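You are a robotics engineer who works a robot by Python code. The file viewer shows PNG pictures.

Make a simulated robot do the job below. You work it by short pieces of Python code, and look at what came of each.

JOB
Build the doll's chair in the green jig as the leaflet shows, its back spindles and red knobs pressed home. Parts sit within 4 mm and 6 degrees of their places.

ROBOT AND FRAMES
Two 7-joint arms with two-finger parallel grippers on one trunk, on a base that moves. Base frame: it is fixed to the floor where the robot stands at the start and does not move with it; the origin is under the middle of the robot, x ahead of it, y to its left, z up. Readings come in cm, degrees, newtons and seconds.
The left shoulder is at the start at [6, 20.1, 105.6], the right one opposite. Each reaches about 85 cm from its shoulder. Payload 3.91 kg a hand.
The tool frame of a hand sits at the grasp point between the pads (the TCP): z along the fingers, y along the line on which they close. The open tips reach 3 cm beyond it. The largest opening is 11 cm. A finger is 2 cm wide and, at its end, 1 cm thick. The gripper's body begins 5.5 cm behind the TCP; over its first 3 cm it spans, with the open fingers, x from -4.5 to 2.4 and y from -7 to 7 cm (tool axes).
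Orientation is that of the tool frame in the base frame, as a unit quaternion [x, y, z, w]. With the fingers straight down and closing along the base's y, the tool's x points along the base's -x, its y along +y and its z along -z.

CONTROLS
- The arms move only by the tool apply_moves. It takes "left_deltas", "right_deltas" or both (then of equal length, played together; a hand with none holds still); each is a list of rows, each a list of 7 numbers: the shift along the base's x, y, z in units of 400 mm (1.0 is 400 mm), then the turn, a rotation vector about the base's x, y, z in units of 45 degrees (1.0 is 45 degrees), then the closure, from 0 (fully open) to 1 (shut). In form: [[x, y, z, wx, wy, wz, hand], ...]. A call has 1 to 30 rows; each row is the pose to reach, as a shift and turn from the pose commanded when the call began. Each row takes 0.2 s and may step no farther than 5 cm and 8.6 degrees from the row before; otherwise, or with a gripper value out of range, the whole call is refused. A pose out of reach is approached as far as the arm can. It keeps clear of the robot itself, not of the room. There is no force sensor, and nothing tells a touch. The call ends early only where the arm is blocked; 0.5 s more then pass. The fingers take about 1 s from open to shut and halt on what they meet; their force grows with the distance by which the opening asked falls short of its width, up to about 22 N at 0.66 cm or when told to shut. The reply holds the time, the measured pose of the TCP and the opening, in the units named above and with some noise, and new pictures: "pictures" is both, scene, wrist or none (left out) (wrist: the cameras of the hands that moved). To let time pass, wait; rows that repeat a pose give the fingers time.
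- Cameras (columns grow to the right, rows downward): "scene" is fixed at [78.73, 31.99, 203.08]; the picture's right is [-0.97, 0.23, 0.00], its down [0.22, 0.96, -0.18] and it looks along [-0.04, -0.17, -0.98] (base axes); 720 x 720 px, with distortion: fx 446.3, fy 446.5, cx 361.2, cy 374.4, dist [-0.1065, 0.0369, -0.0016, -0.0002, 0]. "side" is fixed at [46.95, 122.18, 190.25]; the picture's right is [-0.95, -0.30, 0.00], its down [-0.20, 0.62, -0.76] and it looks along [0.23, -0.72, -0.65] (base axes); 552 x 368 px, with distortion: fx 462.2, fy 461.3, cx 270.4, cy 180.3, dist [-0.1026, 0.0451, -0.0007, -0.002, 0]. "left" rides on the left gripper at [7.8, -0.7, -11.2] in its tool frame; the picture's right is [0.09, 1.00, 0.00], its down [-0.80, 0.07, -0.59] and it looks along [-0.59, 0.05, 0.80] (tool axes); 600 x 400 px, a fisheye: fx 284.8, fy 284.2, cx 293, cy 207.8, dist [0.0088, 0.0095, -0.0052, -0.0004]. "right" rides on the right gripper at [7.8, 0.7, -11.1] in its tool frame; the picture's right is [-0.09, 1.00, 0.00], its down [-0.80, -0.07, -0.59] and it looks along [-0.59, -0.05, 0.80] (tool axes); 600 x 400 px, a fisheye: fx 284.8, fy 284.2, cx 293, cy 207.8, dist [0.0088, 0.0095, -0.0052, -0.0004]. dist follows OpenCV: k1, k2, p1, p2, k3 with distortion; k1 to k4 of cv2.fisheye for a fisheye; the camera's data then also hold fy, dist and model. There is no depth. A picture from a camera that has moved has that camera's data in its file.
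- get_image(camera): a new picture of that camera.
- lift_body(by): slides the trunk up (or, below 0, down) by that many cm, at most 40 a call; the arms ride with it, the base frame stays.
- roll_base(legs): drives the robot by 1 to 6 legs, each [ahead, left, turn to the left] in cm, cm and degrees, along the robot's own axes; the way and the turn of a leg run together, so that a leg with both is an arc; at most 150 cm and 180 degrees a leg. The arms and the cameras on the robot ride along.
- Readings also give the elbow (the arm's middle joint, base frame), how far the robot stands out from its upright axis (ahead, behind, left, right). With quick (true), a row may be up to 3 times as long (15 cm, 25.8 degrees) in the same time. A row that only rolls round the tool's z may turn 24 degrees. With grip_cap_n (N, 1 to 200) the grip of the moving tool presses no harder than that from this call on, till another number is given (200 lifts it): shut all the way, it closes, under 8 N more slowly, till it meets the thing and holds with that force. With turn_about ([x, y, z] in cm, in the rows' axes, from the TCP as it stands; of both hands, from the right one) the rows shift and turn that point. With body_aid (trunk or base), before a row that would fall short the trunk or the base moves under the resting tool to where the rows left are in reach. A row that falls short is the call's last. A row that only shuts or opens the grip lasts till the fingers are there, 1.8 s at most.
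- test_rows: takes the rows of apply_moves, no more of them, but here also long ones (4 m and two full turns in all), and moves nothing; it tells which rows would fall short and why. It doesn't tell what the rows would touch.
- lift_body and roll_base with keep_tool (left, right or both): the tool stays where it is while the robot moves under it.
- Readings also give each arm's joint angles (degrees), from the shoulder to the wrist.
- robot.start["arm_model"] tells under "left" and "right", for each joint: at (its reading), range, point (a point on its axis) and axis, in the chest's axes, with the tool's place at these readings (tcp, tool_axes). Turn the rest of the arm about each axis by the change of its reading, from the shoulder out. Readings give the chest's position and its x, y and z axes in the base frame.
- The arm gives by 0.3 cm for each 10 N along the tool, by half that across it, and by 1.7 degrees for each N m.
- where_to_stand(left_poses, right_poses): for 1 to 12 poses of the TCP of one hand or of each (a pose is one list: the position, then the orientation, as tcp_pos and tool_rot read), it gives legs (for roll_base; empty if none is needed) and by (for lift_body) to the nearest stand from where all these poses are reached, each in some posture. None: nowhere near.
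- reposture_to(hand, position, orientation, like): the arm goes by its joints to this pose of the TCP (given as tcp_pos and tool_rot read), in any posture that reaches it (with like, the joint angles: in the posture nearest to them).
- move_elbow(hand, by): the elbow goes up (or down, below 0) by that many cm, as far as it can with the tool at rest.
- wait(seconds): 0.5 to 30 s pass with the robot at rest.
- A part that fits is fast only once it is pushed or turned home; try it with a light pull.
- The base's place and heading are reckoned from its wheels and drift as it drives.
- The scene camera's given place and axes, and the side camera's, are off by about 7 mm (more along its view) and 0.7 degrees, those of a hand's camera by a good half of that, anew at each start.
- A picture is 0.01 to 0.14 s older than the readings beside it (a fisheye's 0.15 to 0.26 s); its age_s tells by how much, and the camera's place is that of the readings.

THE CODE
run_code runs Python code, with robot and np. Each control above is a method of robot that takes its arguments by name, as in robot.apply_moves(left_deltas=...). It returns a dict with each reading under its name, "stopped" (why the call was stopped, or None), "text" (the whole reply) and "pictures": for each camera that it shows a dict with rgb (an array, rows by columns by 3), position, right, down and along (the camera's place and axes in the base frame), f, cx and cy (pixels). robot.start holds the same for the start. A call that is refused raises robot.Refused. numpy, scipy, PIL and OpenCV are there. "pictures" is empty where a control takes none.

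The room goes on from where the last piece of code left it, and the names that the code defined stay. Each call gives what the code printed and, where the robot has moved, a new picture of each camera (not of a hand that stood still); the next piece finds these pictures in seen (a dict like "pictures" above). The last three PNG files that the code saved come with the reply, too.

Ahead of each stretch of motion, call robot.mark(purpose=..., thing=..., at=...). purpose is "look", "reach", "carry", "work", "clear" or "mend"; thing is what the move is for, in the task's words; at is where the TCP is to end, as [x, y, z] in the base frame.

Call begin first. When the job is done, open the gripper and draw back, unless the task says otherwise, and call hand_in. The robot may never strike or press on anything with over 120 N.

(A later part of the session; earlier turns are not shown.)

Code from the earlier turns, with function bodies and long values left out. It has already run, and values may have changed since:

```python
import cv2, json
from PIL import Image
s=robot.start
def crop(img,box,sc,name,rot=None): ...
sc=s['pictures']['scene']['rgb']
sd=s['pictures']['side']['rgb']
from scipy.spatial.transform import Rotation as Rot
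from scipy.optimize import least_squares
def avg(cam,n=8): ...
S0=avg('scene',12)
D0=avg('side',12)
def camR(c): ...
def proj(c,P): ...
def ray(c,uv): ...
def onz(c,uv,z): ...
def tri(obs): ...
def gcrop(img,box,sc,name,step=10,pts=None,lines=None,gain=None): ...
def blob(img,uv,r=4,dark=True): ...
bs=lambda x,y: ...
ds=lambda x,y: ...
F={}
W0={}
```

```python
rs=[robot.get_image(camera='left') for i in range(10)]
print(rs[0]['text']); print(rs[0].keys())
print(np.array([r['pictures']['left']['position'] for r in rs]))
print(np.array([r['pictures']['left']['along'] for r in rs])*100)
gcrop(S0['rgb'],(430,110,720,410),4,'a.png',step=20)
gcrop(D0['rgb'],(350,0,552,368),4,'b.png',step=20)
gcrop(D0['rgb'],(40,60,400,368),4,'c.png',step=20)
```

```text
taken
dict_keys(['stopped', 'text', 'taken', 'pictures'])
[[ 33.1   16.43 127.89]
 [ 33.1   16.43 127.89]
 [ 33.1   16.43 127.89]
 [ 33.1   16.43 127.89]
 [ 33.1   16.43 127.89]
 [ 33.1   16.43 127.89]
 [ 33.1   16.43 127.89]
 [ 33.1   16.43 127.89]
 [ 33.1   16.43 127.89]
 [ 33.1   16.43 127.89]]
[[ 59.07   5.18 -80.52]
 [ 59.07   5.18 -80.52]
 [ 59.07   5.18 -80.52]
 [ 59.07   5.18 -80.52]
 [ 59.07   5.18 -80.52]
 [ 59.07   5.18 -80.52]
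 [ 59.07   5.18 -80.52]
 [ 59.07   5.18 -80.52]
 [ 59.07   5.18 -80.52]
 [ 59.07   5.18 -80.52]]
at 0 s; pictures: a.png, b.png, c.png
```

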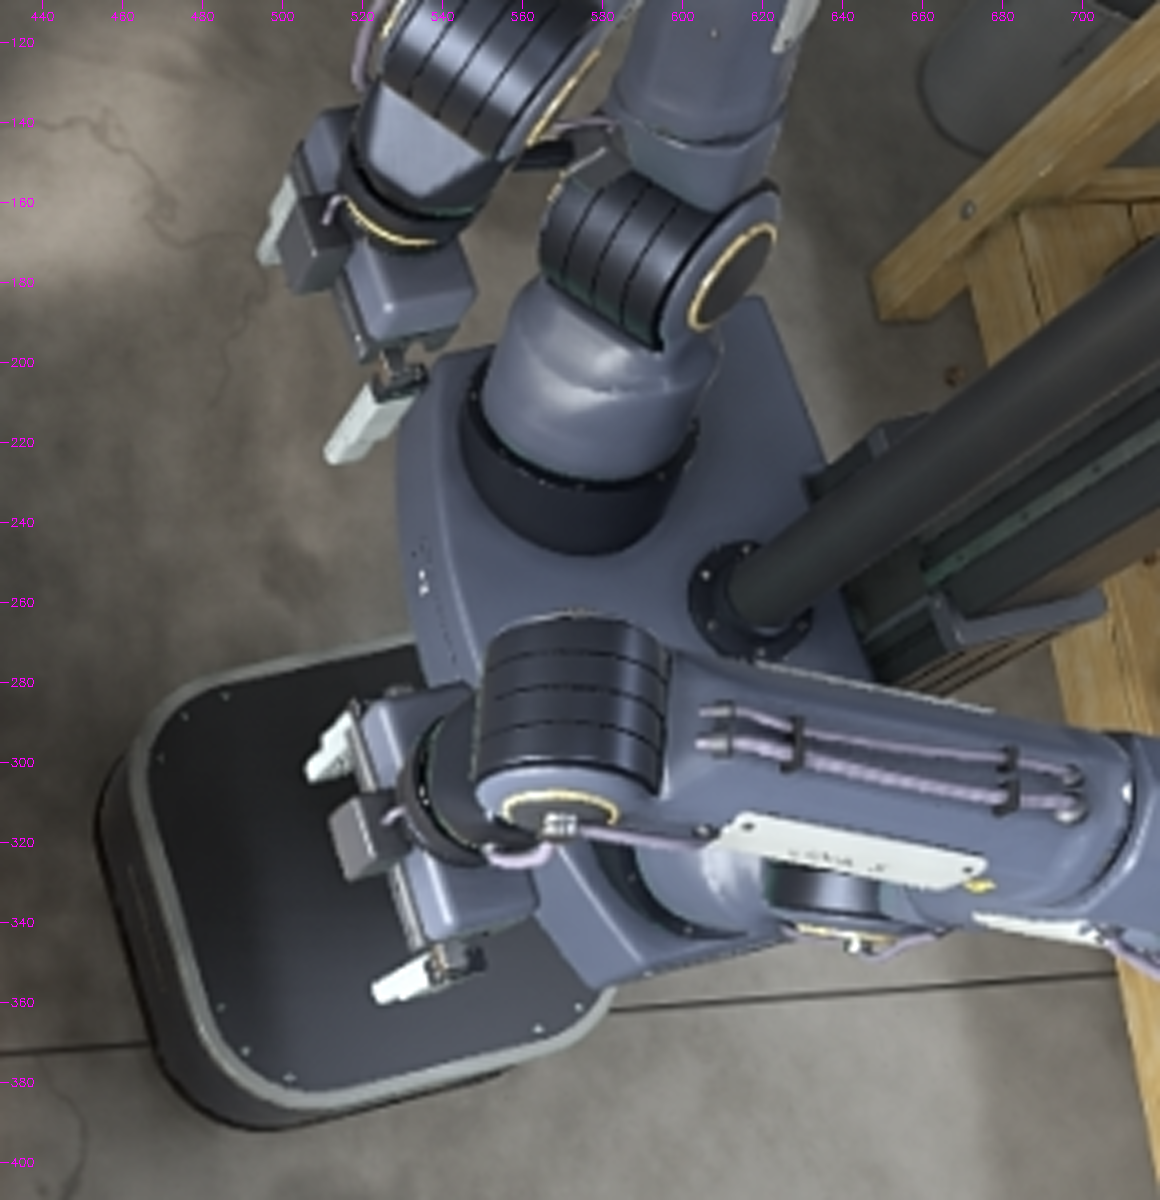

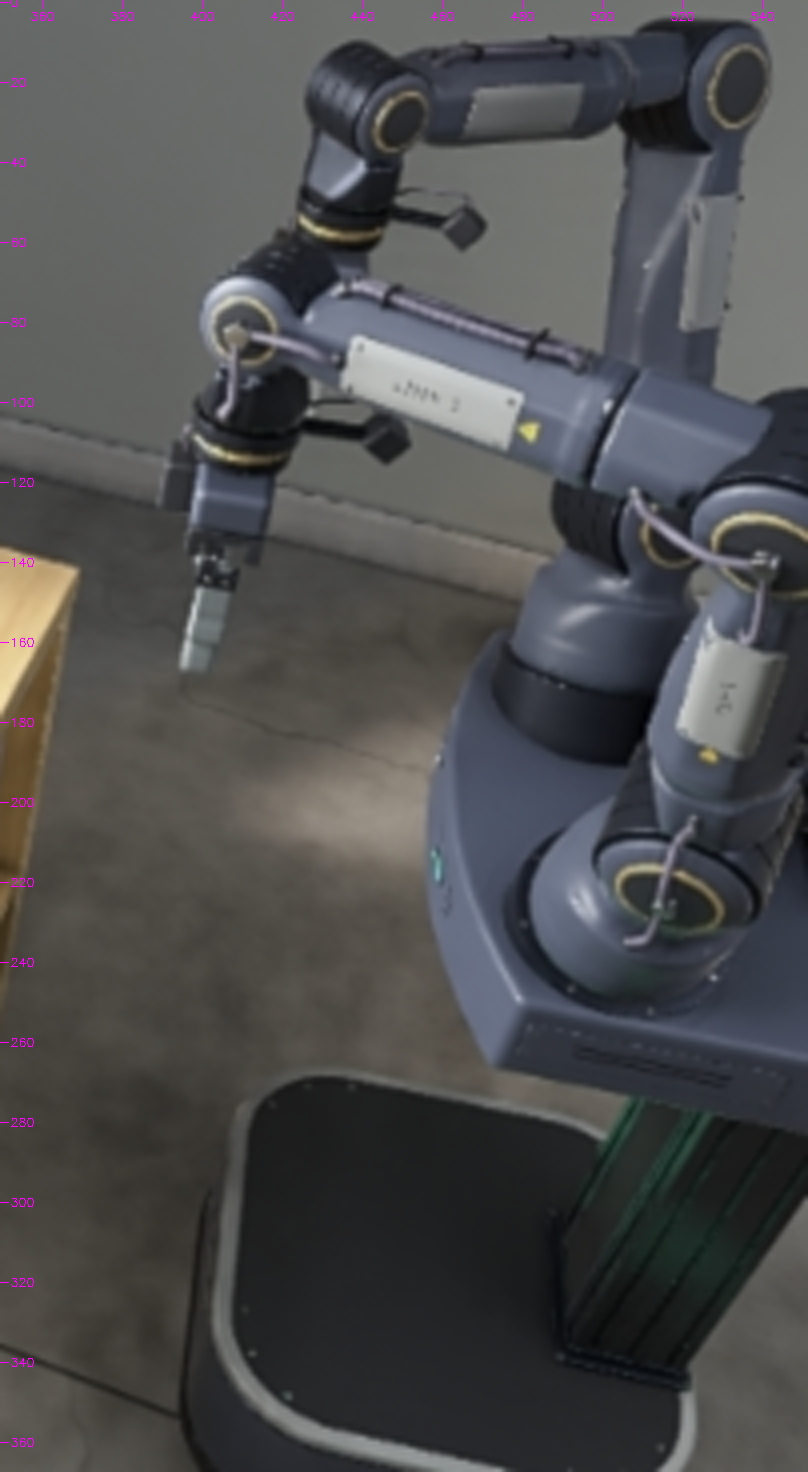

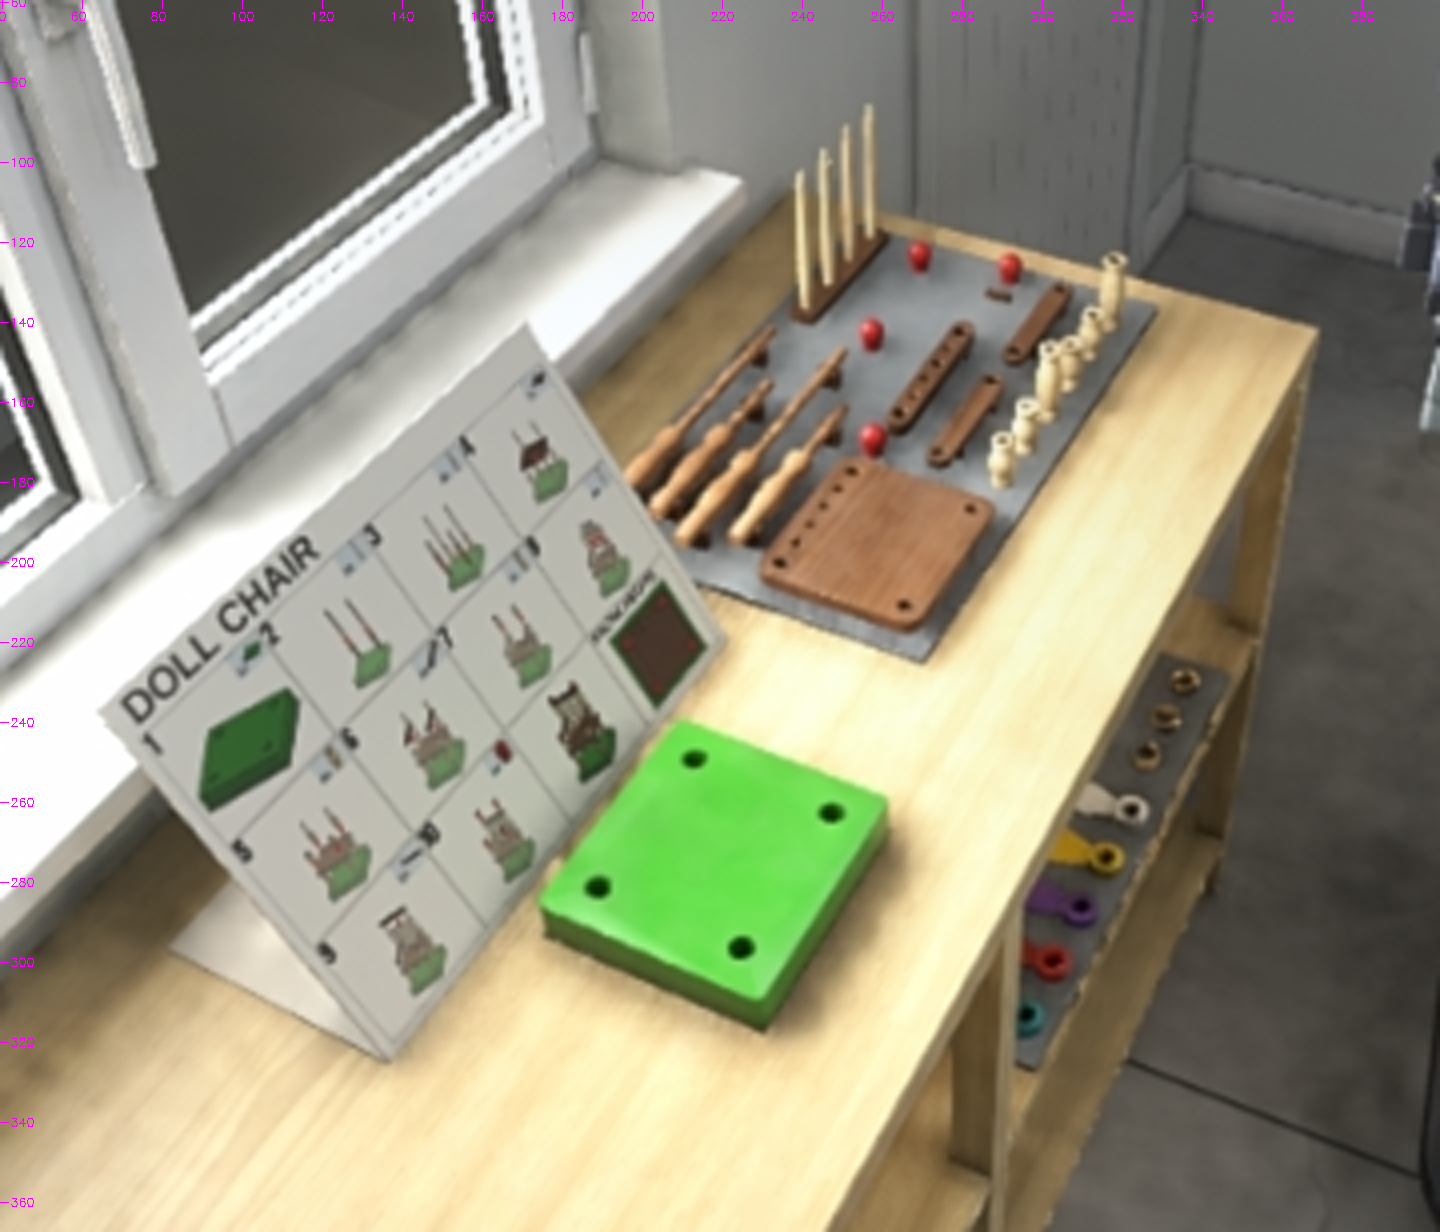

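```python
L0=avg('left',8); R0=avg('right',8)
gcrop(R0['rgb'],(200,60,600,340),3,'a.png',step=20,gain=2)
gcrop(L0['rgb'],(40,50,460,290),3,'b.png',step=20,gain=2)
gcrop(S0['rgb'],(150,200,470,720),3,'c.png',step=20)
```

```text
at 0 s; pictures: a.png, b.png, c.png
```

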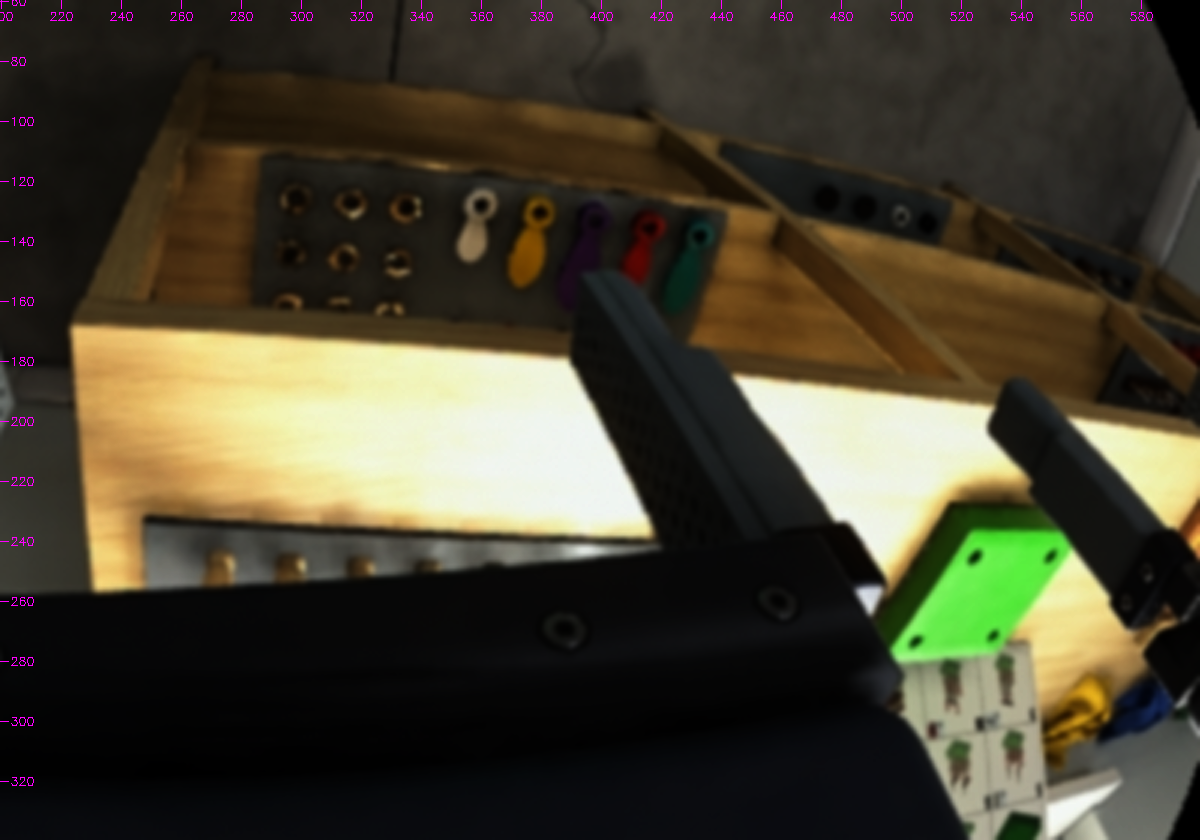

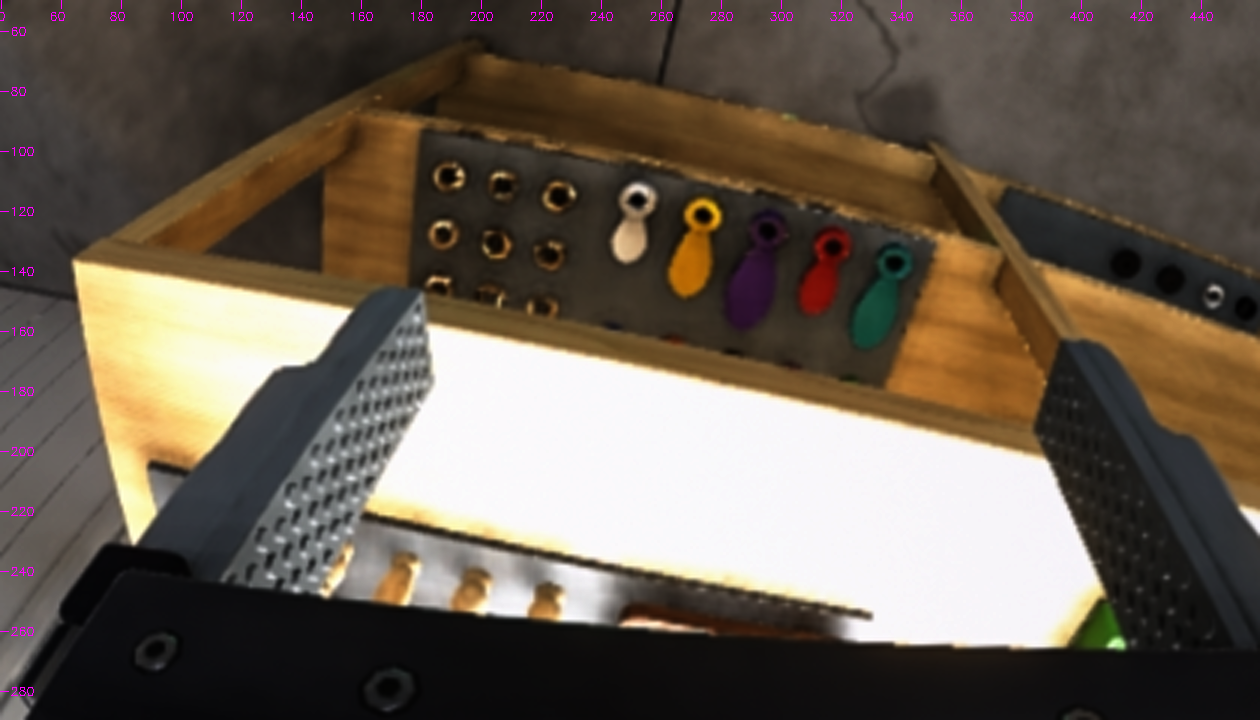

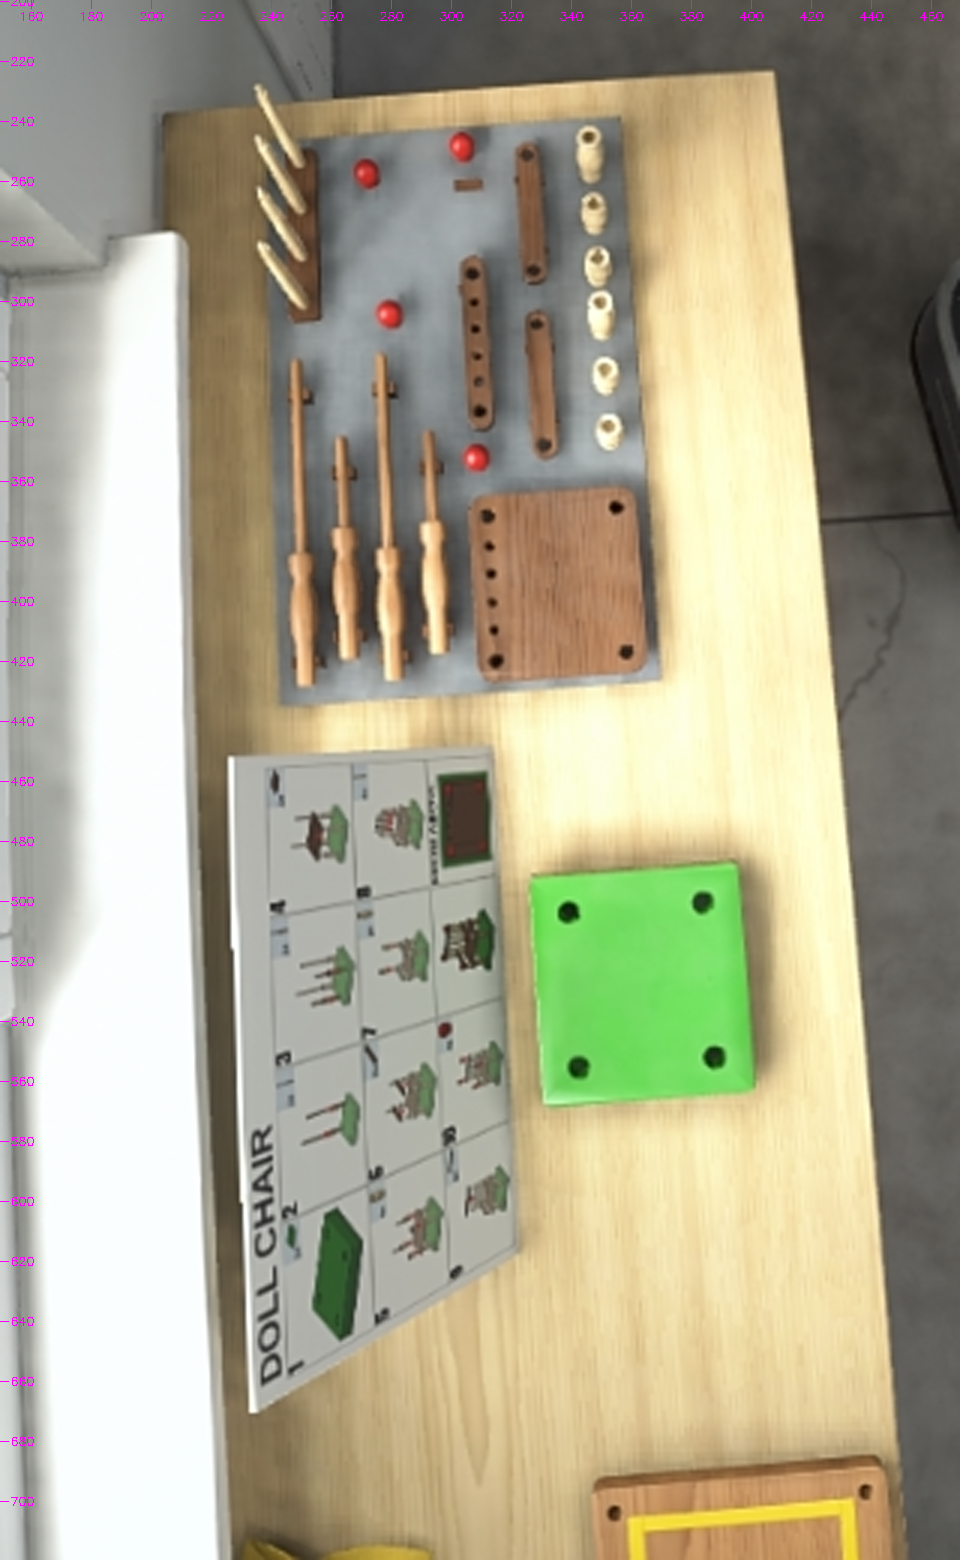

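```python
def adj(c,p):
    c=dict(c); R=Rot.from_rotvec(np.radians(p[3:6])).as_matrix()
    c['position']=c['position']+p[:3]
    for k in('right','down','along'): c[k]=R@c[k]
    return c
cams={'S':S0,'D':D0,'L':L0,'R':R0}
O={}
for n,(a,b) in F.items():
    if n[0] in 'jstk' or n.startswith('mat'): O[n]={'S':a,'D':b}
O['jFR']['R']=(524.2,245); O['jFL']['R']=(549.5,244.5); O['jBR']['R']=(504.6,273); O['jBL']['R']=(530.4,271.3)
O['matFR']['R']=(247.6,233.2); O['matFR']['L']=(89.3,205.3); O['matFL']['L']=(330,255)
O['bench']={'S':(407.5,223.5),'D':(368.7,141.7),'R':(223,168),'L':(64.5,136.7)}
O['white']={'D':(322.3,262),'R':(359.7,127.7),'L':(252,116)}
O['yel']={'D':(316.3,273.7),'R':(379.3,130),'L':(273.6,121)}
O['red']={'D':(302.8,299.5),'R':(416,135),'L':(316.7,131.5)}
O['nut']={'D':(335.7,229.6),'R':(298,126),'L':(189,108)}
O['lfTR']={'S':(225.7,452),'D':(171,140.5)}
O['lfTL']={'S':(232.7,670.5),'D':(64.5,237)}
O['lfBR']={'S':(314,448.5),'D':(221,220)}
O['lfBL']={'S':(323,617),'D':(136.7,324.5)}
O['sill']={'S':(210,277.5),'D':(224.5,104)}
names=list(O); 
P0=np.array([tri([(cams[k],np.array(uv)) for k,uv in O[n].items()])[0] for n in names])
def res(x):
    cc={k:adj(cams[k],x[6*i:6*i+6]) for i,k in enumerate(cams)}
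    P=x[24:].reshape(-1,3); r=[]
    for n,p in zip(names,P):
        for k,uv in O[n].items(): r+=list((proj(cc[k],p)[0]-uv)/0.5)
    sg=np.array([.6]*3+[.5]*3+[.6]*3+[.5]*3+[.3]*3+[.3]*3+[.3]*3+[.3]*3)
    r+=list(x[:24]/sg)
    j=[P[names.index(n)][2] for n in('jBR','jFR','jBL','jFL')]; r+=list((np.array(j)-np.mean(j))/0.05)
    r.append((P[names.index('matFR')][2]-P[names.index('matFL')][2])/0.2)
    return np.array(r)
sol=least_squares(res,np.r_[np.zeros(24),P0.ravel()],loss='soft_l1')
print(sol.x[:24].reshape(4,6),np.sqrt(np.mean(sol.fun**2)))
S1=adj(S0,sol.x[:6]); D1=adj(D0,sol.x[6:12])
W1=dict(zip(names,sol.x[24:].reshape(-1,3)))
for n,(a,b) in F.items():
    if n not in W1: W1[n]=tri([(S1,a),(D1,b)])[0]
vv=W1['jBL']-W1['jBR']+W1['jFL']-W1['jFR']; print('jig yaw',np.degrees(np.arctan2(-vv[0],vv[1])))
zb=W1['bench'][2]
e=onz(S1,[(407.5,223.5),(429,440),(451,710)],zb); print(e); vv=e[2]-e[0]; yaw=np.arctan2(-vv[0],vv[1]); print('bench yaw',np.degrees(yaw))
RB=Rot.from_euler('z',yaw).as_matrix()
for n in W1: print(n,W1[n],W1[n]@RB)
for z in (10,20,25,30): print(z,onz(S1,[(462,305),(484,375),(505,387),(580,360),(490,278),(454,315),(468,380)],z)[:,:2].tolist())
print(tri([(S1,np.array((484.3,361))),(D1,np.array((410.7,327)))]))
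print(tri([(S1,np.array((501.7,378.7))),(D1,np.array((421.3,348.5)))]))
print(tri([(S1,np.array((535,255))),(D1,np.array((459,190)))]))
```

```text
[[-0.24  1.08 -1.12  0.58  0.06 -0.29]
 [-0.12 -0.09  0.69  0.22  0.21 -0.85]
 [ 0.38  0.04 -0.38  0.22 -0.07  0.19]
 [-0.17 -0.17  0.47 -0.01 -0.08 -0.03]] 0.5196431008160629
jig yaw -9.413534162058948
[[ 50.9  -24.67  86.64]
 [ 60.61  34.87  86.64]
 [ 71.57 100.59  86.64]]
bench yaw -9.369419589308015
jBR [86.45 44.68 90.26] [78.02 58.15 90.26]
jFR [75.64 46.44 90.26] [67.07 58.14 90.26]
jBL [88.49 56.88 90.26] [78.05 70.53 90.26]
jFL [77.64 58.66 90.26] [67.06 70.52 90.26]
sBR [85.8  11.08 89.71] [82.85 24.9  89.71]
sFR [74.95 12.9  89.89] [71.85 24.93 89.89]
sBL [87.73 23.28 89.71] [82.77 37.26 89.71]
sFL [76.93 25.04 89.75] [71.82 37.23 89.75]
t1 [ 69.97 -18.17  95.2 ] [71.99 -6.54 95.2 ]
t2 [ 70.73 -13.32  92.28] [71.96 -1.63 92.28]
t3 [71.55 -8.33 92.33] [71.95  3.43 92.33]
t4 [72.36 -3.35 95.18] [71.94  8.47 95.18]
t5 [73.17  1.57 92.41] [71.94 13.47 92.41]
t6 [74.    6.43 92.25] [71.97 18.39 92.25]
k1 [ 89.76 -22.12  89.55] [92.16 -7.21 89.55]
k2 [ 80.86 -22.64  89.55] [83.46 -9.18 89.55]
k3 [90.37 -8.64 89.54] [90.57  6.19 89.54]
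k4 [85.64  5.78 89.39] [83.56 19.64 89.39]
matFR [ 66.08 -23.05  87.33] [ 68.95 -11.99  87.33]
matFL [74.47 27.92 87.15] [68.93 39.68 87.15]
bench [ 50.86 -24.82  86.64] [ 54.22 -16.21  86.64]
white [59.45  7.43 49.83] [57.45 17.01 49.83]
yel [60.47 13.67 49.91] [57.44 23.33 49.91]
red [62.61 26.31 49.77] [57.49 36.15 49.77]
nut [ 57.72 -11.28  49.54] [58.79 -1.74 49.54]
lfTR [104.61  27.44 112.62] [ 98.75  44.11 112.62]
lfTL [111.84  68.6  112.71] [ 99.18  85.89 112.71]
lfBR [89.84 30.11 86.85] [83.74 44.34 86.85]
lfBL [96.99 71.15 86.89] [84.12 85.99 86.89]
sill [104.83 -15.91  99.09] [106.03   1.37  99.09]
rR [ 82.42 -10.55  89.5 ] [83.04  3.   89.5 ]
rL [84.47  1.52 88.3 ] [83.1  15.25 88.3 ]
a1R [ 75.14 -21.22  87.89] [77.59 -8.7  87.89]
a1L [ 76.99 -10.13  88.14] [77.61  2.53 88.14]
a2R [78.03 -4.63 89.46] [77.74  8.13 89.46]
a2L [79.68  5.74 88.16] [77.68 18.64 88.16]
p1 [ 95.55 -24.85 103.4 ] [ 98.32  -8.96 103.4 ]
p2 [ 96.29 -20.38 103.53] [ 98.33  -4.43 103.53]
p3 [ 96.95 -15.98 103.47] [ 98.26   0.02 103.47]
p4 [ 97.59 -11.34 103.69] [ 98.13   4.7  103.69]
p1b [ 95.66 -24.88  88.66] [98.44 -8.98 88.66]
p4b [ 97.86 -11.42  88.81] [98.42  4.67 88.81]
L1t [99.26 -6.52 89.16] [98.99  9.73 89.16]
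L2t [96.71  1.34 89.44] [95.2  17.07 89.44]
L3t [91.83 -5.24 89.31] [91.46  9.78 89.31]
L4t [89.21  2.65 89.31] [87.59 17.13 89.31]
L2b [99.78 20.11 89.5 ] [95.18 36.08 89.5 ]
L3b [96.38 22.76 89.62] [91.39 38.15 89.62]
L4b [92.21 21.45 89.79] [87.49 36.18 89.79]
10 [[18.651424900427102, -18.69477460810794], [17.83257200162057, 14.453945003868014], [10.16620453176266, 21.78727597857302], [-27.07338679930048, 18.18126969574965], [2.3560466958585238, -28.263200791585078], [23.48645491647821, -14.991954583998897], [25.376306589724365, 14.932697403599342]]
20 [[21.768815834327604, -15.998287903868025], [20.99261934483475, 15.423619292772464], [13.725615068561297, 22.374935905501637], [-21.574058540030705, 18.956776890743107], [6.322310881143068, -25.068267169266313], [26.351975191180756, -12.48835845484696], [28.143379039874283, 15.877432099137746]]
25 [[23.32751130127786, -14.650044551748067], [22.572643016441837, 15.908456437224686], [15.505320336960615, 22.668765868965945], [-18.82439441039581, 19.344530488239833], [8.305442973785347, -23.470800358106928], [27.78473532853203, -11.236560390270988], [29.526915264949245, 16.349799446906946]]
30 [[24.886206768228114, -13.301801199628109], [24.152666688048924, 16.39329358167691], [17.28502560535994, 22.962595832430253], [-16.074730280760917, 19.732284085736566], [10.288575066427612, -21.87333354694755], [29.217495465883303, -9.984762325695023], [30.910451490024208, 16.822166794676154]]
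(array([20.22, 10.16, 24.35]), [array([ 0.87, -0.53]), array([-1. ,  0.2])])
(array([15.37, 18.94, 24.58]), [array([ 0.75, -0.44]), array([-0.88,  0.17])])
(array([17.03, -8.22, 84.94]), [array([ 0.55, -0.36]), array([-0.49,  0.19])])
at 0 s; pictures: none, as the robot has not moved
```

```python
AM=robot.start['arm_model']
def fk_chest(h,q):
    m=AM[h]; R=np.eye(3); t=np.zeros(3); pts=[]; axs=[]
    for i in range(7):
        a=np.array(m['axis'][i]); a=a/np.linalg.norm(a); p=np.array(m['point'][i])
        pts.append(R@p+t); axs.append(R@a)
        Ri=Rot.from_rotvec(a*np.radians(q[i]-m['at'][i])).as_matrix()
        t=R@(p-Ri@p)+t; R=R@Ri
    return R@np.array(m['tcp'])+t, R@np.array(m['tool_axes']).T, np.array(pts), np.array(axs)
for h in AM:
    p,R,pts,axs=fk_chest(h,np.zeros(7)); print(h,p,'\n',R,'\n',np.c_[pts,axs])
```

```text
left [ 5.74 49.44 80.35] 
 [[ 1.    0.   -0.  ]
 [-0.    0.94  0.34]
 [ 0.   -0.34  0.94]] 
 [[  5.88  14.61 -15.09  -0.     0.34   0.94]
 [  5.86  20.13   0.03   0.     0.94  -0.34]
 [  5.84  23.6    9.55   0.    -0.34  -0.94]
 [  5.81  31.71  31.79   0.     0.94  -0.34]
 [  5.8   35.14  41.16   0.    -0.34  -0.94]
 [  5.77  42.41  61.1    0.     0.94  -0.34]
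 [  5.77  44.81  67.67   0.    -0.34  -0.94]]
right [  5.74 -49.47  80.34] 
 [[ 1.   -0.   -0.  ]
 [ 0.    0.94 -0.34]
 [ 0.    0.34  0.94]] 
 [[  5.88 -14.63 -15.09   0.     0.34  -0.94]
 [  5.86 -20.15   0.03  -0.     0.94   0.34]
 [  5.85 -23.63   9.55  -0.    -0.34   0.94]
 [  5.82 -31.75  31.78  -0.     0.94   0.34]
 [  5.8  -35.17  41.15  -0.    -0.34   0.94]
 [  5.78 -42.44  61.08  -0.     0.94   0.34]
 [  5.77 -44.84  67.65  -0.    -0.34   0.94]]
at 0 s; pictures: none, as the robot has not moved
```

```python
L1_,L2_,L3_=33.8,31.2,20.5
SG={'left':np.array([1,1,-1,1,-1,1,-1]),'right':np.array([-1,1,1,1,1,1,1])}
M0={h:Rot.from_matrix(fk_chest(h,np.zeros(7))[1]).as_matrix() for h in AM}
SH={h:np.array(AM[h]['point'][1]) for h in AM}
LIM=np.array(AM['left']['range'])
def ik_all(h,p,R,n=72):
    # p,R in chest frame; returns (q, elbow) for all swivels
    M=M0[h]; w=M.T@(p-L3_*R[:,2]-SH[h]); d=np.linalg.norm(w)
    if d>L1_+L2_-0.01: return np.zeros((0,7)),np.zeros((0,3)),d
    q4=np.arccos((d*d-L1_**2-L2_**2)/(2*L1_*L2_))
    a=(L1_**2-L2_**2+d*d)/(2*d); r=np.sqrt(L1_**2-a*a); wn=w/d
    e1=M.T@np.array([0,0,1.]); e1=e1-wn*(e1@wn); e1/=np.linalg.norm(e1); e2=np.cross(wn,e1)
    ps=np.linspace(-np.pi,np.pi,n,endpoint=False)
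    E=a*wn+r*(np.cos(ps)[:,None]*e1+np.sin(ps)[:,None]*e2)
    z=E/L1_; f=(w-E)/L2_; y=np.cross(z,f); y/=np.linalg.norm(y,axis=1,keepdims=True); x=np.cross(y,z)
    R3=np.stack([x,y,z],2); R4=R3@Rot.from_euler('y',q4).as_matrix()
    Rw=np.transpose(R4,(0,2,1))@(M.T@R)
    def zyz(A):
        b=np.arccos(np.clip(A[:,2,2],-1,1)); return np.stack([np.arctan2(A[:,1,2],A[:,0,2]),b,np.arctan2(A[:,2,1],-A[:,2,0])],1)
    A=zyz(R3); B=zyz(Rw); out=[]; els=[]
    fl=lambda X:np.stack([X[:,0]+np.pi,-X[:,1],X[:,2]+np.pi],1)
    for a_ in (A,fl(A)):
        for b_ in (B,fl(B)):
            q=np.c_[a_,np.full(n,q4),b_]*SG[h]; q=np.degrees((q+np.pi)%(2*np.pi)-np.pi); out.append(q); els.append(E@M.T+SH[h])
    return np.vstack(out),np.vstack(els),d
def margin(q): return np.minimum(q-LIM[:,0],LIM[:,1]-q).min(-1)
def ori(yaw_,pitch,roll=0):
    # fingers point along heading yaw_ (deg, from +u towards +v), pitch deg below horizontal; roll 0: camera on top
    c,s_=np.cos(np.radians(pitch)),np.sin(np.radians(pitch))
    z=np.array([c,0,-s_]); x=np.array([s_,0,c]); y=np.cross(z,x)
    return Rot.from_euler('z',yaw_,degrees=True).as_matrix()@np.stack([x,y,z],1)@Rot.from_euler('z',roll,degrees=True).as_matrix()
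def best(h,stand,p,R):
    u0,v0,hd,zc=stand; Rz=Rot.from_euler('z',hd,degrees=True).as_matrix()
    q,el,d=ik_all(h,Rz.T@(np.array(p)-[u0,v0,zc]),Rz.T@R)
    if len(q)==0: return d,None,None
    m=margin(q); m[el[:,2]+zc<102]=-99; i=m.argmax(); return d,m[i],q[i]
q=np.array(AM['right']['at']); p,R,_,_=fk_chest('right',q); Q,_,_=ik_all('right',p,R,720); print(Q[np.abs(Q-q).sum(1).argmin()],q)
Ry=lambda a:Rot.from_euler('y',a,degrees=True).as_matrix()
Rz_=lambda a:Rot.from_euler('z',a,degrees=True).as_matrix()
Rx=lambda a:Rot.from_euler('x',a,degrees=True).as_matrix()
T={'leg1':((99,31,89.5),ori(90,55,180)),'leg1t':((99,31,89.5),Ry(-20)@ori(90,55,180)),'leg4':((87.5,30,89.5),ori(90,55,180)),
'legBL':((78,70.5,95),ori(45,35)),'legFR':((67,58,95),ori(45,35)),
'seat+':((70.5,31,89),ori(0,10,90)),'seat-':((70.5,31,89),ori(0,10,-90)),'seatP+':((66,64,100),ori(0,0,90)),'seatP-':((66,64,100),ori(0,0,-90)),
'sl1':((72,-6.5,93),ori(0,35)),'sl6':((72,18,91),ori(0,35)),'slBL':((78,70.5,121),ori(45,35)),
'arm1':((77.6,-3,91),ori(90,65)),'armL':((72.5,70.5,120),ori(0,65)),
'sp1':((98.3,-9,102),ori(0,50)),'sp1b':((98.3,-9,102),ori(-20,50)),'spP':((78,68,118),ori(90,50)),'spP2':((78,68,118),ori(0,50)),'rail':((83,9,91),ori(90,90,180)),'railP':((78,64,120),ori(90,70,180)),
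'k1':((92,-7,91),ori(-20,55)),'kBL':((78,70.5,120),ori(45,55))}
for stand in [(23.5,30,0,110),(23.5,38,0,110),(20,30,25,110),(19,32,45,110),(21,30,70,110),(23.5,28,90,110)]:
    print(stand)
    for h in('right','left'):
        o=[]
        for n,(p,R) in T.items():
            d,m,q=best(h,stand,p,R); o.append(f"{n}:{d:.0f}/{'X' if m is None else int(m)}")
        print('  ',h,' '.join(o))
```

```text
[-23.33   9.46  12.98  88.51 -18.2   94.31  36.92] [-23.08   9.46  13.27  88.52 -18.24  94.33  36.97]
(23.5, 30, 0, 110)
   right leg1:70/X leg1t:65/7 leg4:59/45 legBL:61/28 legFR:45/49 seat+:35/35 seat-:35/35 seatP+:57/25 seatP-:57/25 sl1:31/28 sl6:28/22 slBL:65/X arm1:53/52 armL:75/X sp1:59/46 sp1b:59/48 spP:70/X spP2:72/X rail:54/59 railP:74/X k1:53/61 kBL:71/X
   left leg1:76/X leg1t:71/X leg4:66/X legBL:38/43 legFR:26/19 seat+:33/33 seat-:33/33 seatP+:24/14 seatP-:24/14 sl1:62/20 sl6:42/49 slBL:44/57 arm1:78/X armL:49/43 sp1:82/X sp1b:79/X spP:54/43 spP2:46/52 rail:68/X railP:57/28 k1:74/X kBL:50/49
(23.5, 38, 0, 110)
   right leg1:70/X leg1t:64/17 leg4:58/49 legBL:55/40 legFR:38/44 seat+:30/27 seat-:30/27 seatP+:50/35 seatP-:50/35 sl1:36/38 sl6:27/20 slBL:59/45 arm1:57/43 armL:69/X sp1:62/30 sp1b:61/36 spP:66/X spP2:66/X rail:54/58 railP:69/X k1:56/57 kBL:66/X
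   left leg1:80/X leg1t:75/X leg4:71/X legBL:37/41 legFR:29/24 seat+:38/35 seat-:38/35 seatP+:20/7 seatP-:20/7 sl1:70/X sl6:48/42 slBL:43/55 arm1:85/X armL:46/40 sp1:88/X sp1b:85/X spP:54/38 spP2:44/54 rail:73/X railP:57/26 k1:80/X kBL:49/52
(20, 30, 25, 110)
   right leg1:65/X leg1t:60/44 leg4:54/63 legBL:55/45 legFR:39/44 seat+:29/25 seat-:29/25 seatP+:52/34 seatP-:52/34 sl1:30/27 sl6:23/13 slBL:59/45 arm1:51/53 armL:70/X sp1:57/56 sp1b:56/59 spP:65/12 spP2:66/X rail:49/65 railP:68/X k1:50/63 kBL:66/X
   left leg1:88/X leg1t:83/X leg4:78/X legBL:50/56 legFR:39/45 seat+:43/34 seat-:43/34 seatP+:33/33 seatP-:33/33 sl1:69/X sl6:51/38 slBL:55/61 arm1:87/X armL:58/35 sp1:91/X sp1b:89/X spP:66/X spP2:56/52 rail:78/X railP:68/X k1:84/X kBL:60/40
(19, 32, 45, 110)
   right leg1:62/34 leg1t:56/58 leg4:50/66 legBL:47/61 legFR:30/27 seat+:24/14 seat-:24/14 seatP+:44/41 seatP-:44/41 sl1:34/34 sl6:20/6 slBL:52/67 arm1:52/45 armL:62/28 sp1:57/54 sp1b:56/59 spP:57/52 spP2:59/49 rail:47/65 railP:61/31 k1:50/68 kBL:58/46
   left leg1:95/X leg1t:90/X leg4:85/X legBL:58/38 legFR:47/50 seat+:49/27 seat-:49/27 seatP+:40/48 seatP-:40/48 sl1:74/X sl6:57/28 slBL:62/32 arm1:93/X armL:65/X sp1:97/X sp1b:95/X spP:73/X spP2:63/24 rail:85/X railP:75/X k1:90/X kBL:67/X
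(21, 30, 70, 110)
   right leg1:58/47 leg1t:52/54 leg4:47/44 legBL:39/44 legFR:22/11 seat+:20/6 seat-:20/6 seatP+:37/41 seatP-:37/41 sl1:38/29 sl6:18/4 slBL:45/58 arm1:54/29 armL:55/40 sp1:58/43 sp1b:56/53 spP:50/58 spP2:51/57 rail:46/47 railP:54/40 k1:50/56 kBL:51/47
   left leg1:98/X leg1t:92/X leg4:87/X legBL:64/15 legFR:51/42 seat+:51/24 seat-:51/24 seatP+:48/43 seatP-:48/43 sl1:71/X sl6:57/28 slBL:68/X arm1:91/X armL:72/X sp1:96/X sp1b:95/X spP:79/X spP2:70/X rail:86/X railP:81/X k1:89/X kBL:74/X
(23.5, 28, 90, 110)
   right leg1:57/34 leg1t:52/42 leg4:47/39 legBL:34/34 legFR:17/2 seat+:19/-2 seat-:19/-2 seatP+:32/30 seatP-:32/30 sl1:42/21 sl6:21/9 slBL:40/48 arm1:57/21 armL:51/45 sp1:60/26 sp1b:58/30 spP:47/60 spP2:47/60 rail:47/44 railP:51/42 k1:52/28 kBL:47/48
   left leg1:97/X leg1t:91/X leg4:86/X legBL:68/X legFR:53/38 seat+:50/25 seat-:50/25 seatP+:53/35 seatP-:53/35 sl1:66/X sl6:55/30 slBL:71/X arm1:87/X armL:76/X sp1:93/X sp1b:91/X spP:81/X spP2:74/X rail:83/X railP:83/X k1:86/X kBL:77/X
at 0 s; pictures: none, as the robot has not moved
```

```python
def vtest(h,stand,poses):
    u0,v0,hd,zc=stand; Rz=Rz_(hd)
    p0=np.array(s[h+'_tcp_pos']); R0_=Rot.from_quat(s[h+'_tool_rot']).as_matrix(); rows=[]
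    for p,R in poses:
        pb=Rz.T@(np.array(p)-[u0,v0,zc])+s['chest position']; Rb=Rz.T@R
        rows.append(list((pb-p0)/40)+list(Rot.from_matrix(Rb@R0_.T).as_rotvec(degrees=True)/45)+[0])
    try: r=robot.test_rows(**{h+'_deltas':rows}); return r['text']
    except robot.Refused as e: return 'REF '+str(e)
for stand in [(19,34,45,105.6),(19,34,45,114),(19.5,36,35,105.6),(19.5,36,35,114)]:
    print(stand)
    print(' R leg',vtest('right',stand,[((85,30,108),ori(90,55,180)),((99,31,89.5),ori(90,55,180))]))
    print(' R sl6',vtest('right',stand,[((72,18,108),ori(0,55)),((72,18,91),ori(0,38))]))
    print(' R sl6b',vtest('right',stand,[((72,18,108),ori(-20,55)),((72,18,91),ori(-20,45))]))
    print(' R seat+',vtest('right',stand,[((70,31,108),ori(0,45,45)),((70.5,31,93),ori(0,15,90))]))
    print(' R seat-',vtest('right',stand,[((70,31,108),ori(0,45,-45)),((70.5,31,93),ori(0,15,-90))]))
```

```text
(19, 34, 45, 105.6)
 R leg every row is in reach
 R sl6 every row is in reach
 R sl6b every row is in reach
 R seat+ right hand would fall short: row 2 (row 2: joint 4 at its end (1 is at the shoulder); short by 4.8 cm and 19.0 degrees; another posture of the arm reaches the last pose; with body_aid the robot looks for a place from which the rows are in reach)
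 R seat- right hand would fall short: row 2 (row 2: joint 4 at its end (1 is at the shoulder); short by 1.7 cm and 40.0 degrees; another posture of the arm reaches the last pose; with body_aid the robot looks for a place from which the rows are in reach)
(19, 34, 45, 114)
 R leg every row is in reach
 R sl6 right hand would fall short: row 2 (row 2: joint 2, 5 at its end (1 is at the shoulder); short by 0.8 cm and 1.0 degrees; another posture of the arm reaches the last pose; with body_aid the robot looks for a place from which the rows are in reach)
 R sl6b every row is in reach
 R seat+ right hand would fall short: row 2 (row 2: the arm would meet the robot's body; short by 1.2 cm and 4.0 degrees; the last pose is in reach with the trunk moved by -5.0 cm; with body_aid the robot looks for a place from which the rows are in reach)
 R seat- right hand would fall short: row 2 (row 2: the arm would meet the robot's body; short by 0.7 cm and 14.0 degrees; the last pose is in reach with the trunk moved by -5.0 cm; with body_aid the robot looks for a place from which the rows are in reach)
(19.5, 36, 35, 105.6)
 R leg every row is in reach
 R sl6 every row is in reach
 R sl6b every row is in reach
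 R seat+ every row is in reach
 R seat- every row is in reach
(19.5, 36, 35, 114)
 R leg every row is in reach
 R sl6 every row is in reach
 R sl6b every row is in reach
 R seat+ every row is in reach
 R seat- every row is in reach
at 0 s; pictures: scene, side
```

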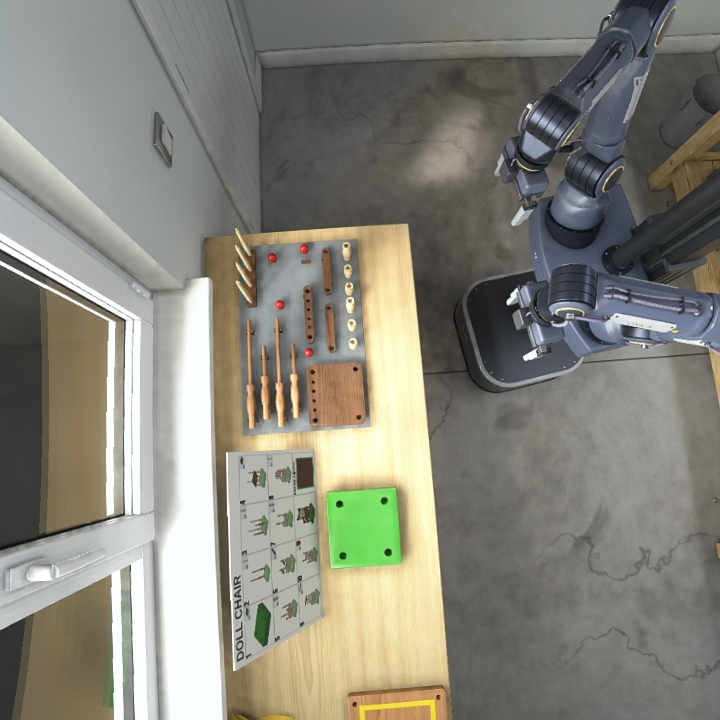

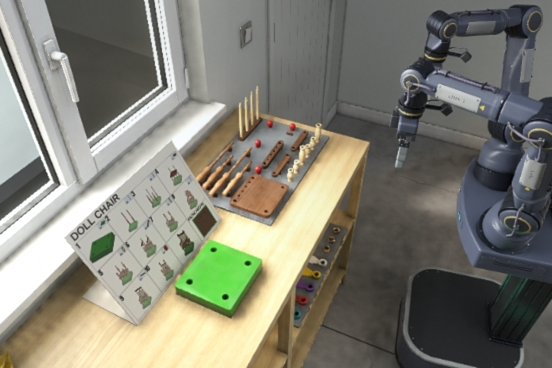

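```python
tgt=RB@np.array([19.5,38,0]); th=yaw+np.radians(36)
V=np.array([[np.sin(th),-(1-np.cos(th))],[1-np.cos(th),np.sin(th)]])/th
al=np.linalg.solve(V,tgt[:2]-[0.08,0.01]); print(tgt,np.degrees(th),al)
robot.mark(purpose='reach',thing='long leg',at=list(RB@np.array([55,50,123.])))
r=robot.roll_base(legs=[[float(al[0]),float(al[1]),float(np.degrees(th))]]); print(r['text'])
r=robot.lift_body(by=5); print(r['text'])
```

```text
[25.43 34.32  0.  ] 26.630580410691987 [32.86 27.8 ]
clock: 3.0
left_tcp_pos: [54.82, 67.51, 116.67]
left_tool_rot: [-0.229, 0.973, 0.0, -0.001]
left_opening: 10.97
left_joint angles: [-17.1, 11.5, 5.2, 86.7, -19.5, 89.7, 23.6]
left_elbow: [23.63, 65.96, 137.38]
right_tcp_pos: [62.67, 40.2, 119.52]
right_tool_rot: [-0.229, 0.973, -0.001, -0.001]
right_opening: 10.99
right_joint angles: [-23.1, 9.5, 13.3, 88.4, -18.2, 94.4, 37.0]
right_elbow: [48.72, 12.17, 137.44]
trunk travel left (down, up): [-50.0, 9.0]
robot x, y, heading: [25.74, 33.36, 26.2]
stands out: [46.2, 28.7, 37.0, 37.2]
chest position: [25.79, 33.9, 105.49]
chest axes: [[0.895, 0.446, -0.0016], [-0.446, 0.895, -0.0002], [0.0013, 0.0009, 1.0]]
clock: 4.2
left_tcp_pos: [54.77, 67.49, 121.65]
left_tool_rot: [-0.229, 0.973, 0.0, -0.001]
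left_opening: 10.97
left_joint angles: [-17.1, 11.5, 5.2, 86.6, -19.5, 89.9, 23.7]
left_elbow: [23.55, 66.0, 142.42]
right_tcp_pos: [62.74, 40.31, 124.35]
right_tool_rot: [-0.229, 0.973, -0.001, -0.001]
right_opening: 10.99
right_joint angles: [-22.7, 9.6, 13.7, 88.2, -18.3, 94.6, 37.0]
right_elbow: [48.78, 12.24, 142.59]
trunk travel left (down, up): [-55.0, 4.0]
robot x, y, heading: [25.74, 33.35, 26.2]
stands out: [46.1, 28.7, 37.0, 37.2]
chest position: [25.75, 33.89, 110.45]
chest axes: [[0.8951, 0.4458, -0.0015], [-0.4458, 0.8951, -0.0002], [0.0012, 0.0008, 1.0]]
at 4 s; pictures: scene, right, left, side
```

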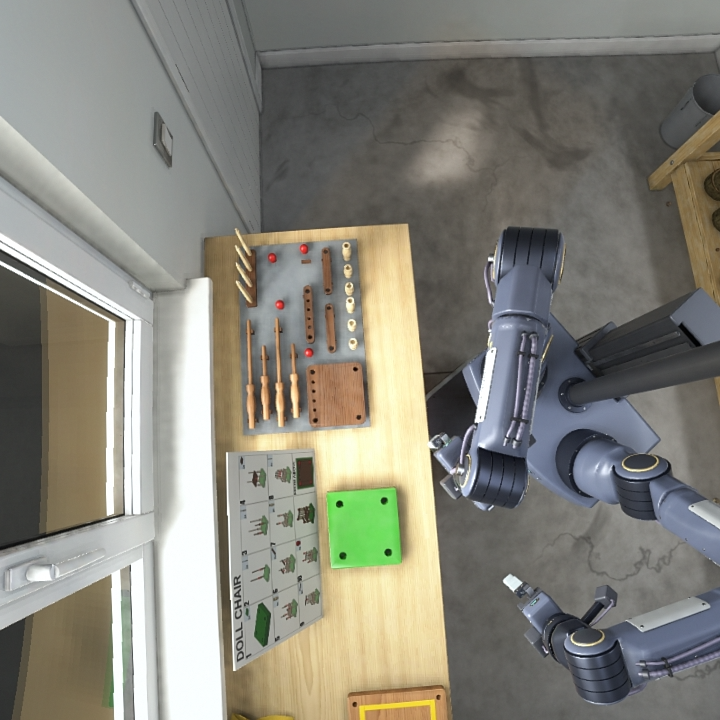

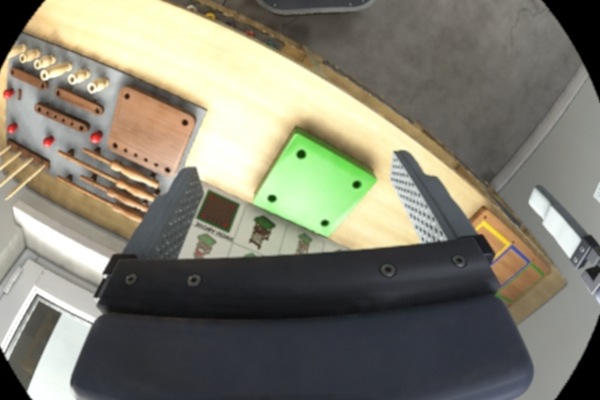

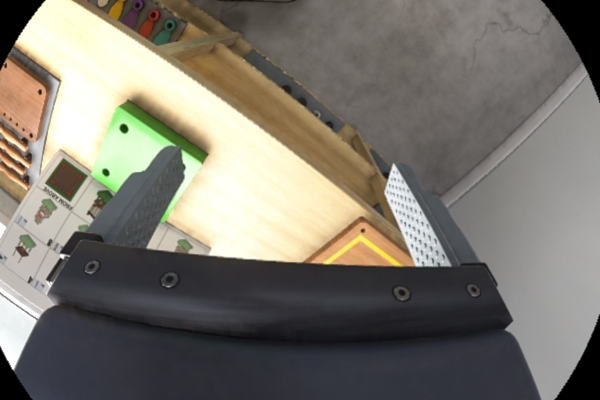

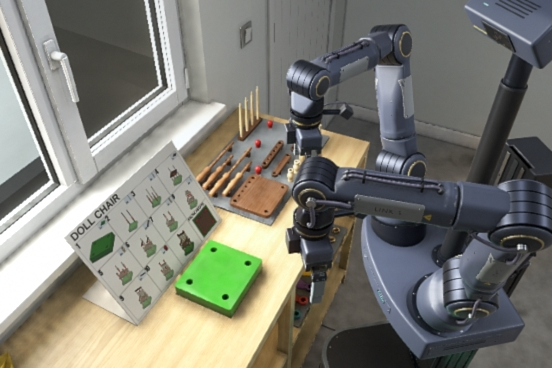

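```python
def toB(c):
    c=dict(c)
    for k in('position','right','down','along'): c[k]=np.array(c[k])@RB
    return c
def meas(r,h): return np.array(r[h+'_tcp_pos'])@RB, RB.T@Rot.from_quat(r[h+'_tool_rot']).as_matrix()
last=r
VW={}
def snap(name,cam,n=4):
    c=toB(avg(cam,n)); c['cam']=cam
    if cam in('left','right'): c['tp'],c['tR']=meas(last,cam); c['open']=last[cam+'_opening']
    VW[name]=c; return c
c=snap('r1','right',8); l=snap('l1','left',8)
VW['S0']=dict(toB(S0),cam='scene'); VW['D0']=dict(toB(D0),cam='side')
for c_ in (c,l):
    print((c_['position']-c_['tp'])@c_['tR'], '\n', camR(c_)@c_['tR']*100)
for k,c_ in (('right',R0),('left',L0)):
    tp,tR=meas(s,k); c_=toB(c_); print((c_['position']-tp)@tR, '\n', camR(c_)@tR*100)
def toolcam(h):
    sg=1 if h=='right' else -1
    c=dict(VW['r1' if h=='right' else 'l1'])
    A=np.array([[-0.0881*sg,0.9961,0],[-0.8025,-0.071*sg,-0.5924],[-0.5901,-0.0522*sg,0.8057]]); A=Rot.from_matrix(A).as_matrix()
    c['position']=np.array([7.83,0.7*sg,-11.15]); c['right'],c['down'],c['along']=A; return c
for h,c_,nm in(('right',c,'a.png'),('left',l,'b.png')):
    tc=toolcam(h); Ls=[]
    for y in(-5.5,5.5):
        Ls.append(proj(tc,[(1,y,z) for z in np.linspace(-5.5,3,8)]+[(-1,y,z) for z in np.linspace(3,-5.5,8)]))
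        Ls.append(proj(tc,[(1,y,3),(1,y+np.sign(y),3),(1,y+np.sign(y),1)]))
    gcrop(c_['rgb'],(80,110,520,290),3,nm,step=20,lines=Ls)
gcrop(c['rgb'],(0,20,400,270),4,'c.png',step=20)
```

```text
[  7.82   0.75 -11.18] 
 [[ -8.85  99.61  -0.12]
 [-80.07  -7.19 -59.46]
 [-59.24  -5.18  80.41]]
[  8.    -0.65 -11.27] 
 [[  9.06  99.6   -0.08]
 [-80.16   7.24 -59.35]
 [-59.11   5.44  80.49]]
[  7.72   0.82 -11.13] 
 [[ -8.82  99.61  -0.07]
 [-80.11  -7.13 -59.42]
 [-59.19  -5.18  80.44]]
[  8.08  -0.61 -11.12] 
 [[  8.58  99.63   0.26]
 [-80.11   7.06 -59.45]
 [-59.24   4.9   80.41]]
at 4 s; pictures: a.png, b.png, c.png
```

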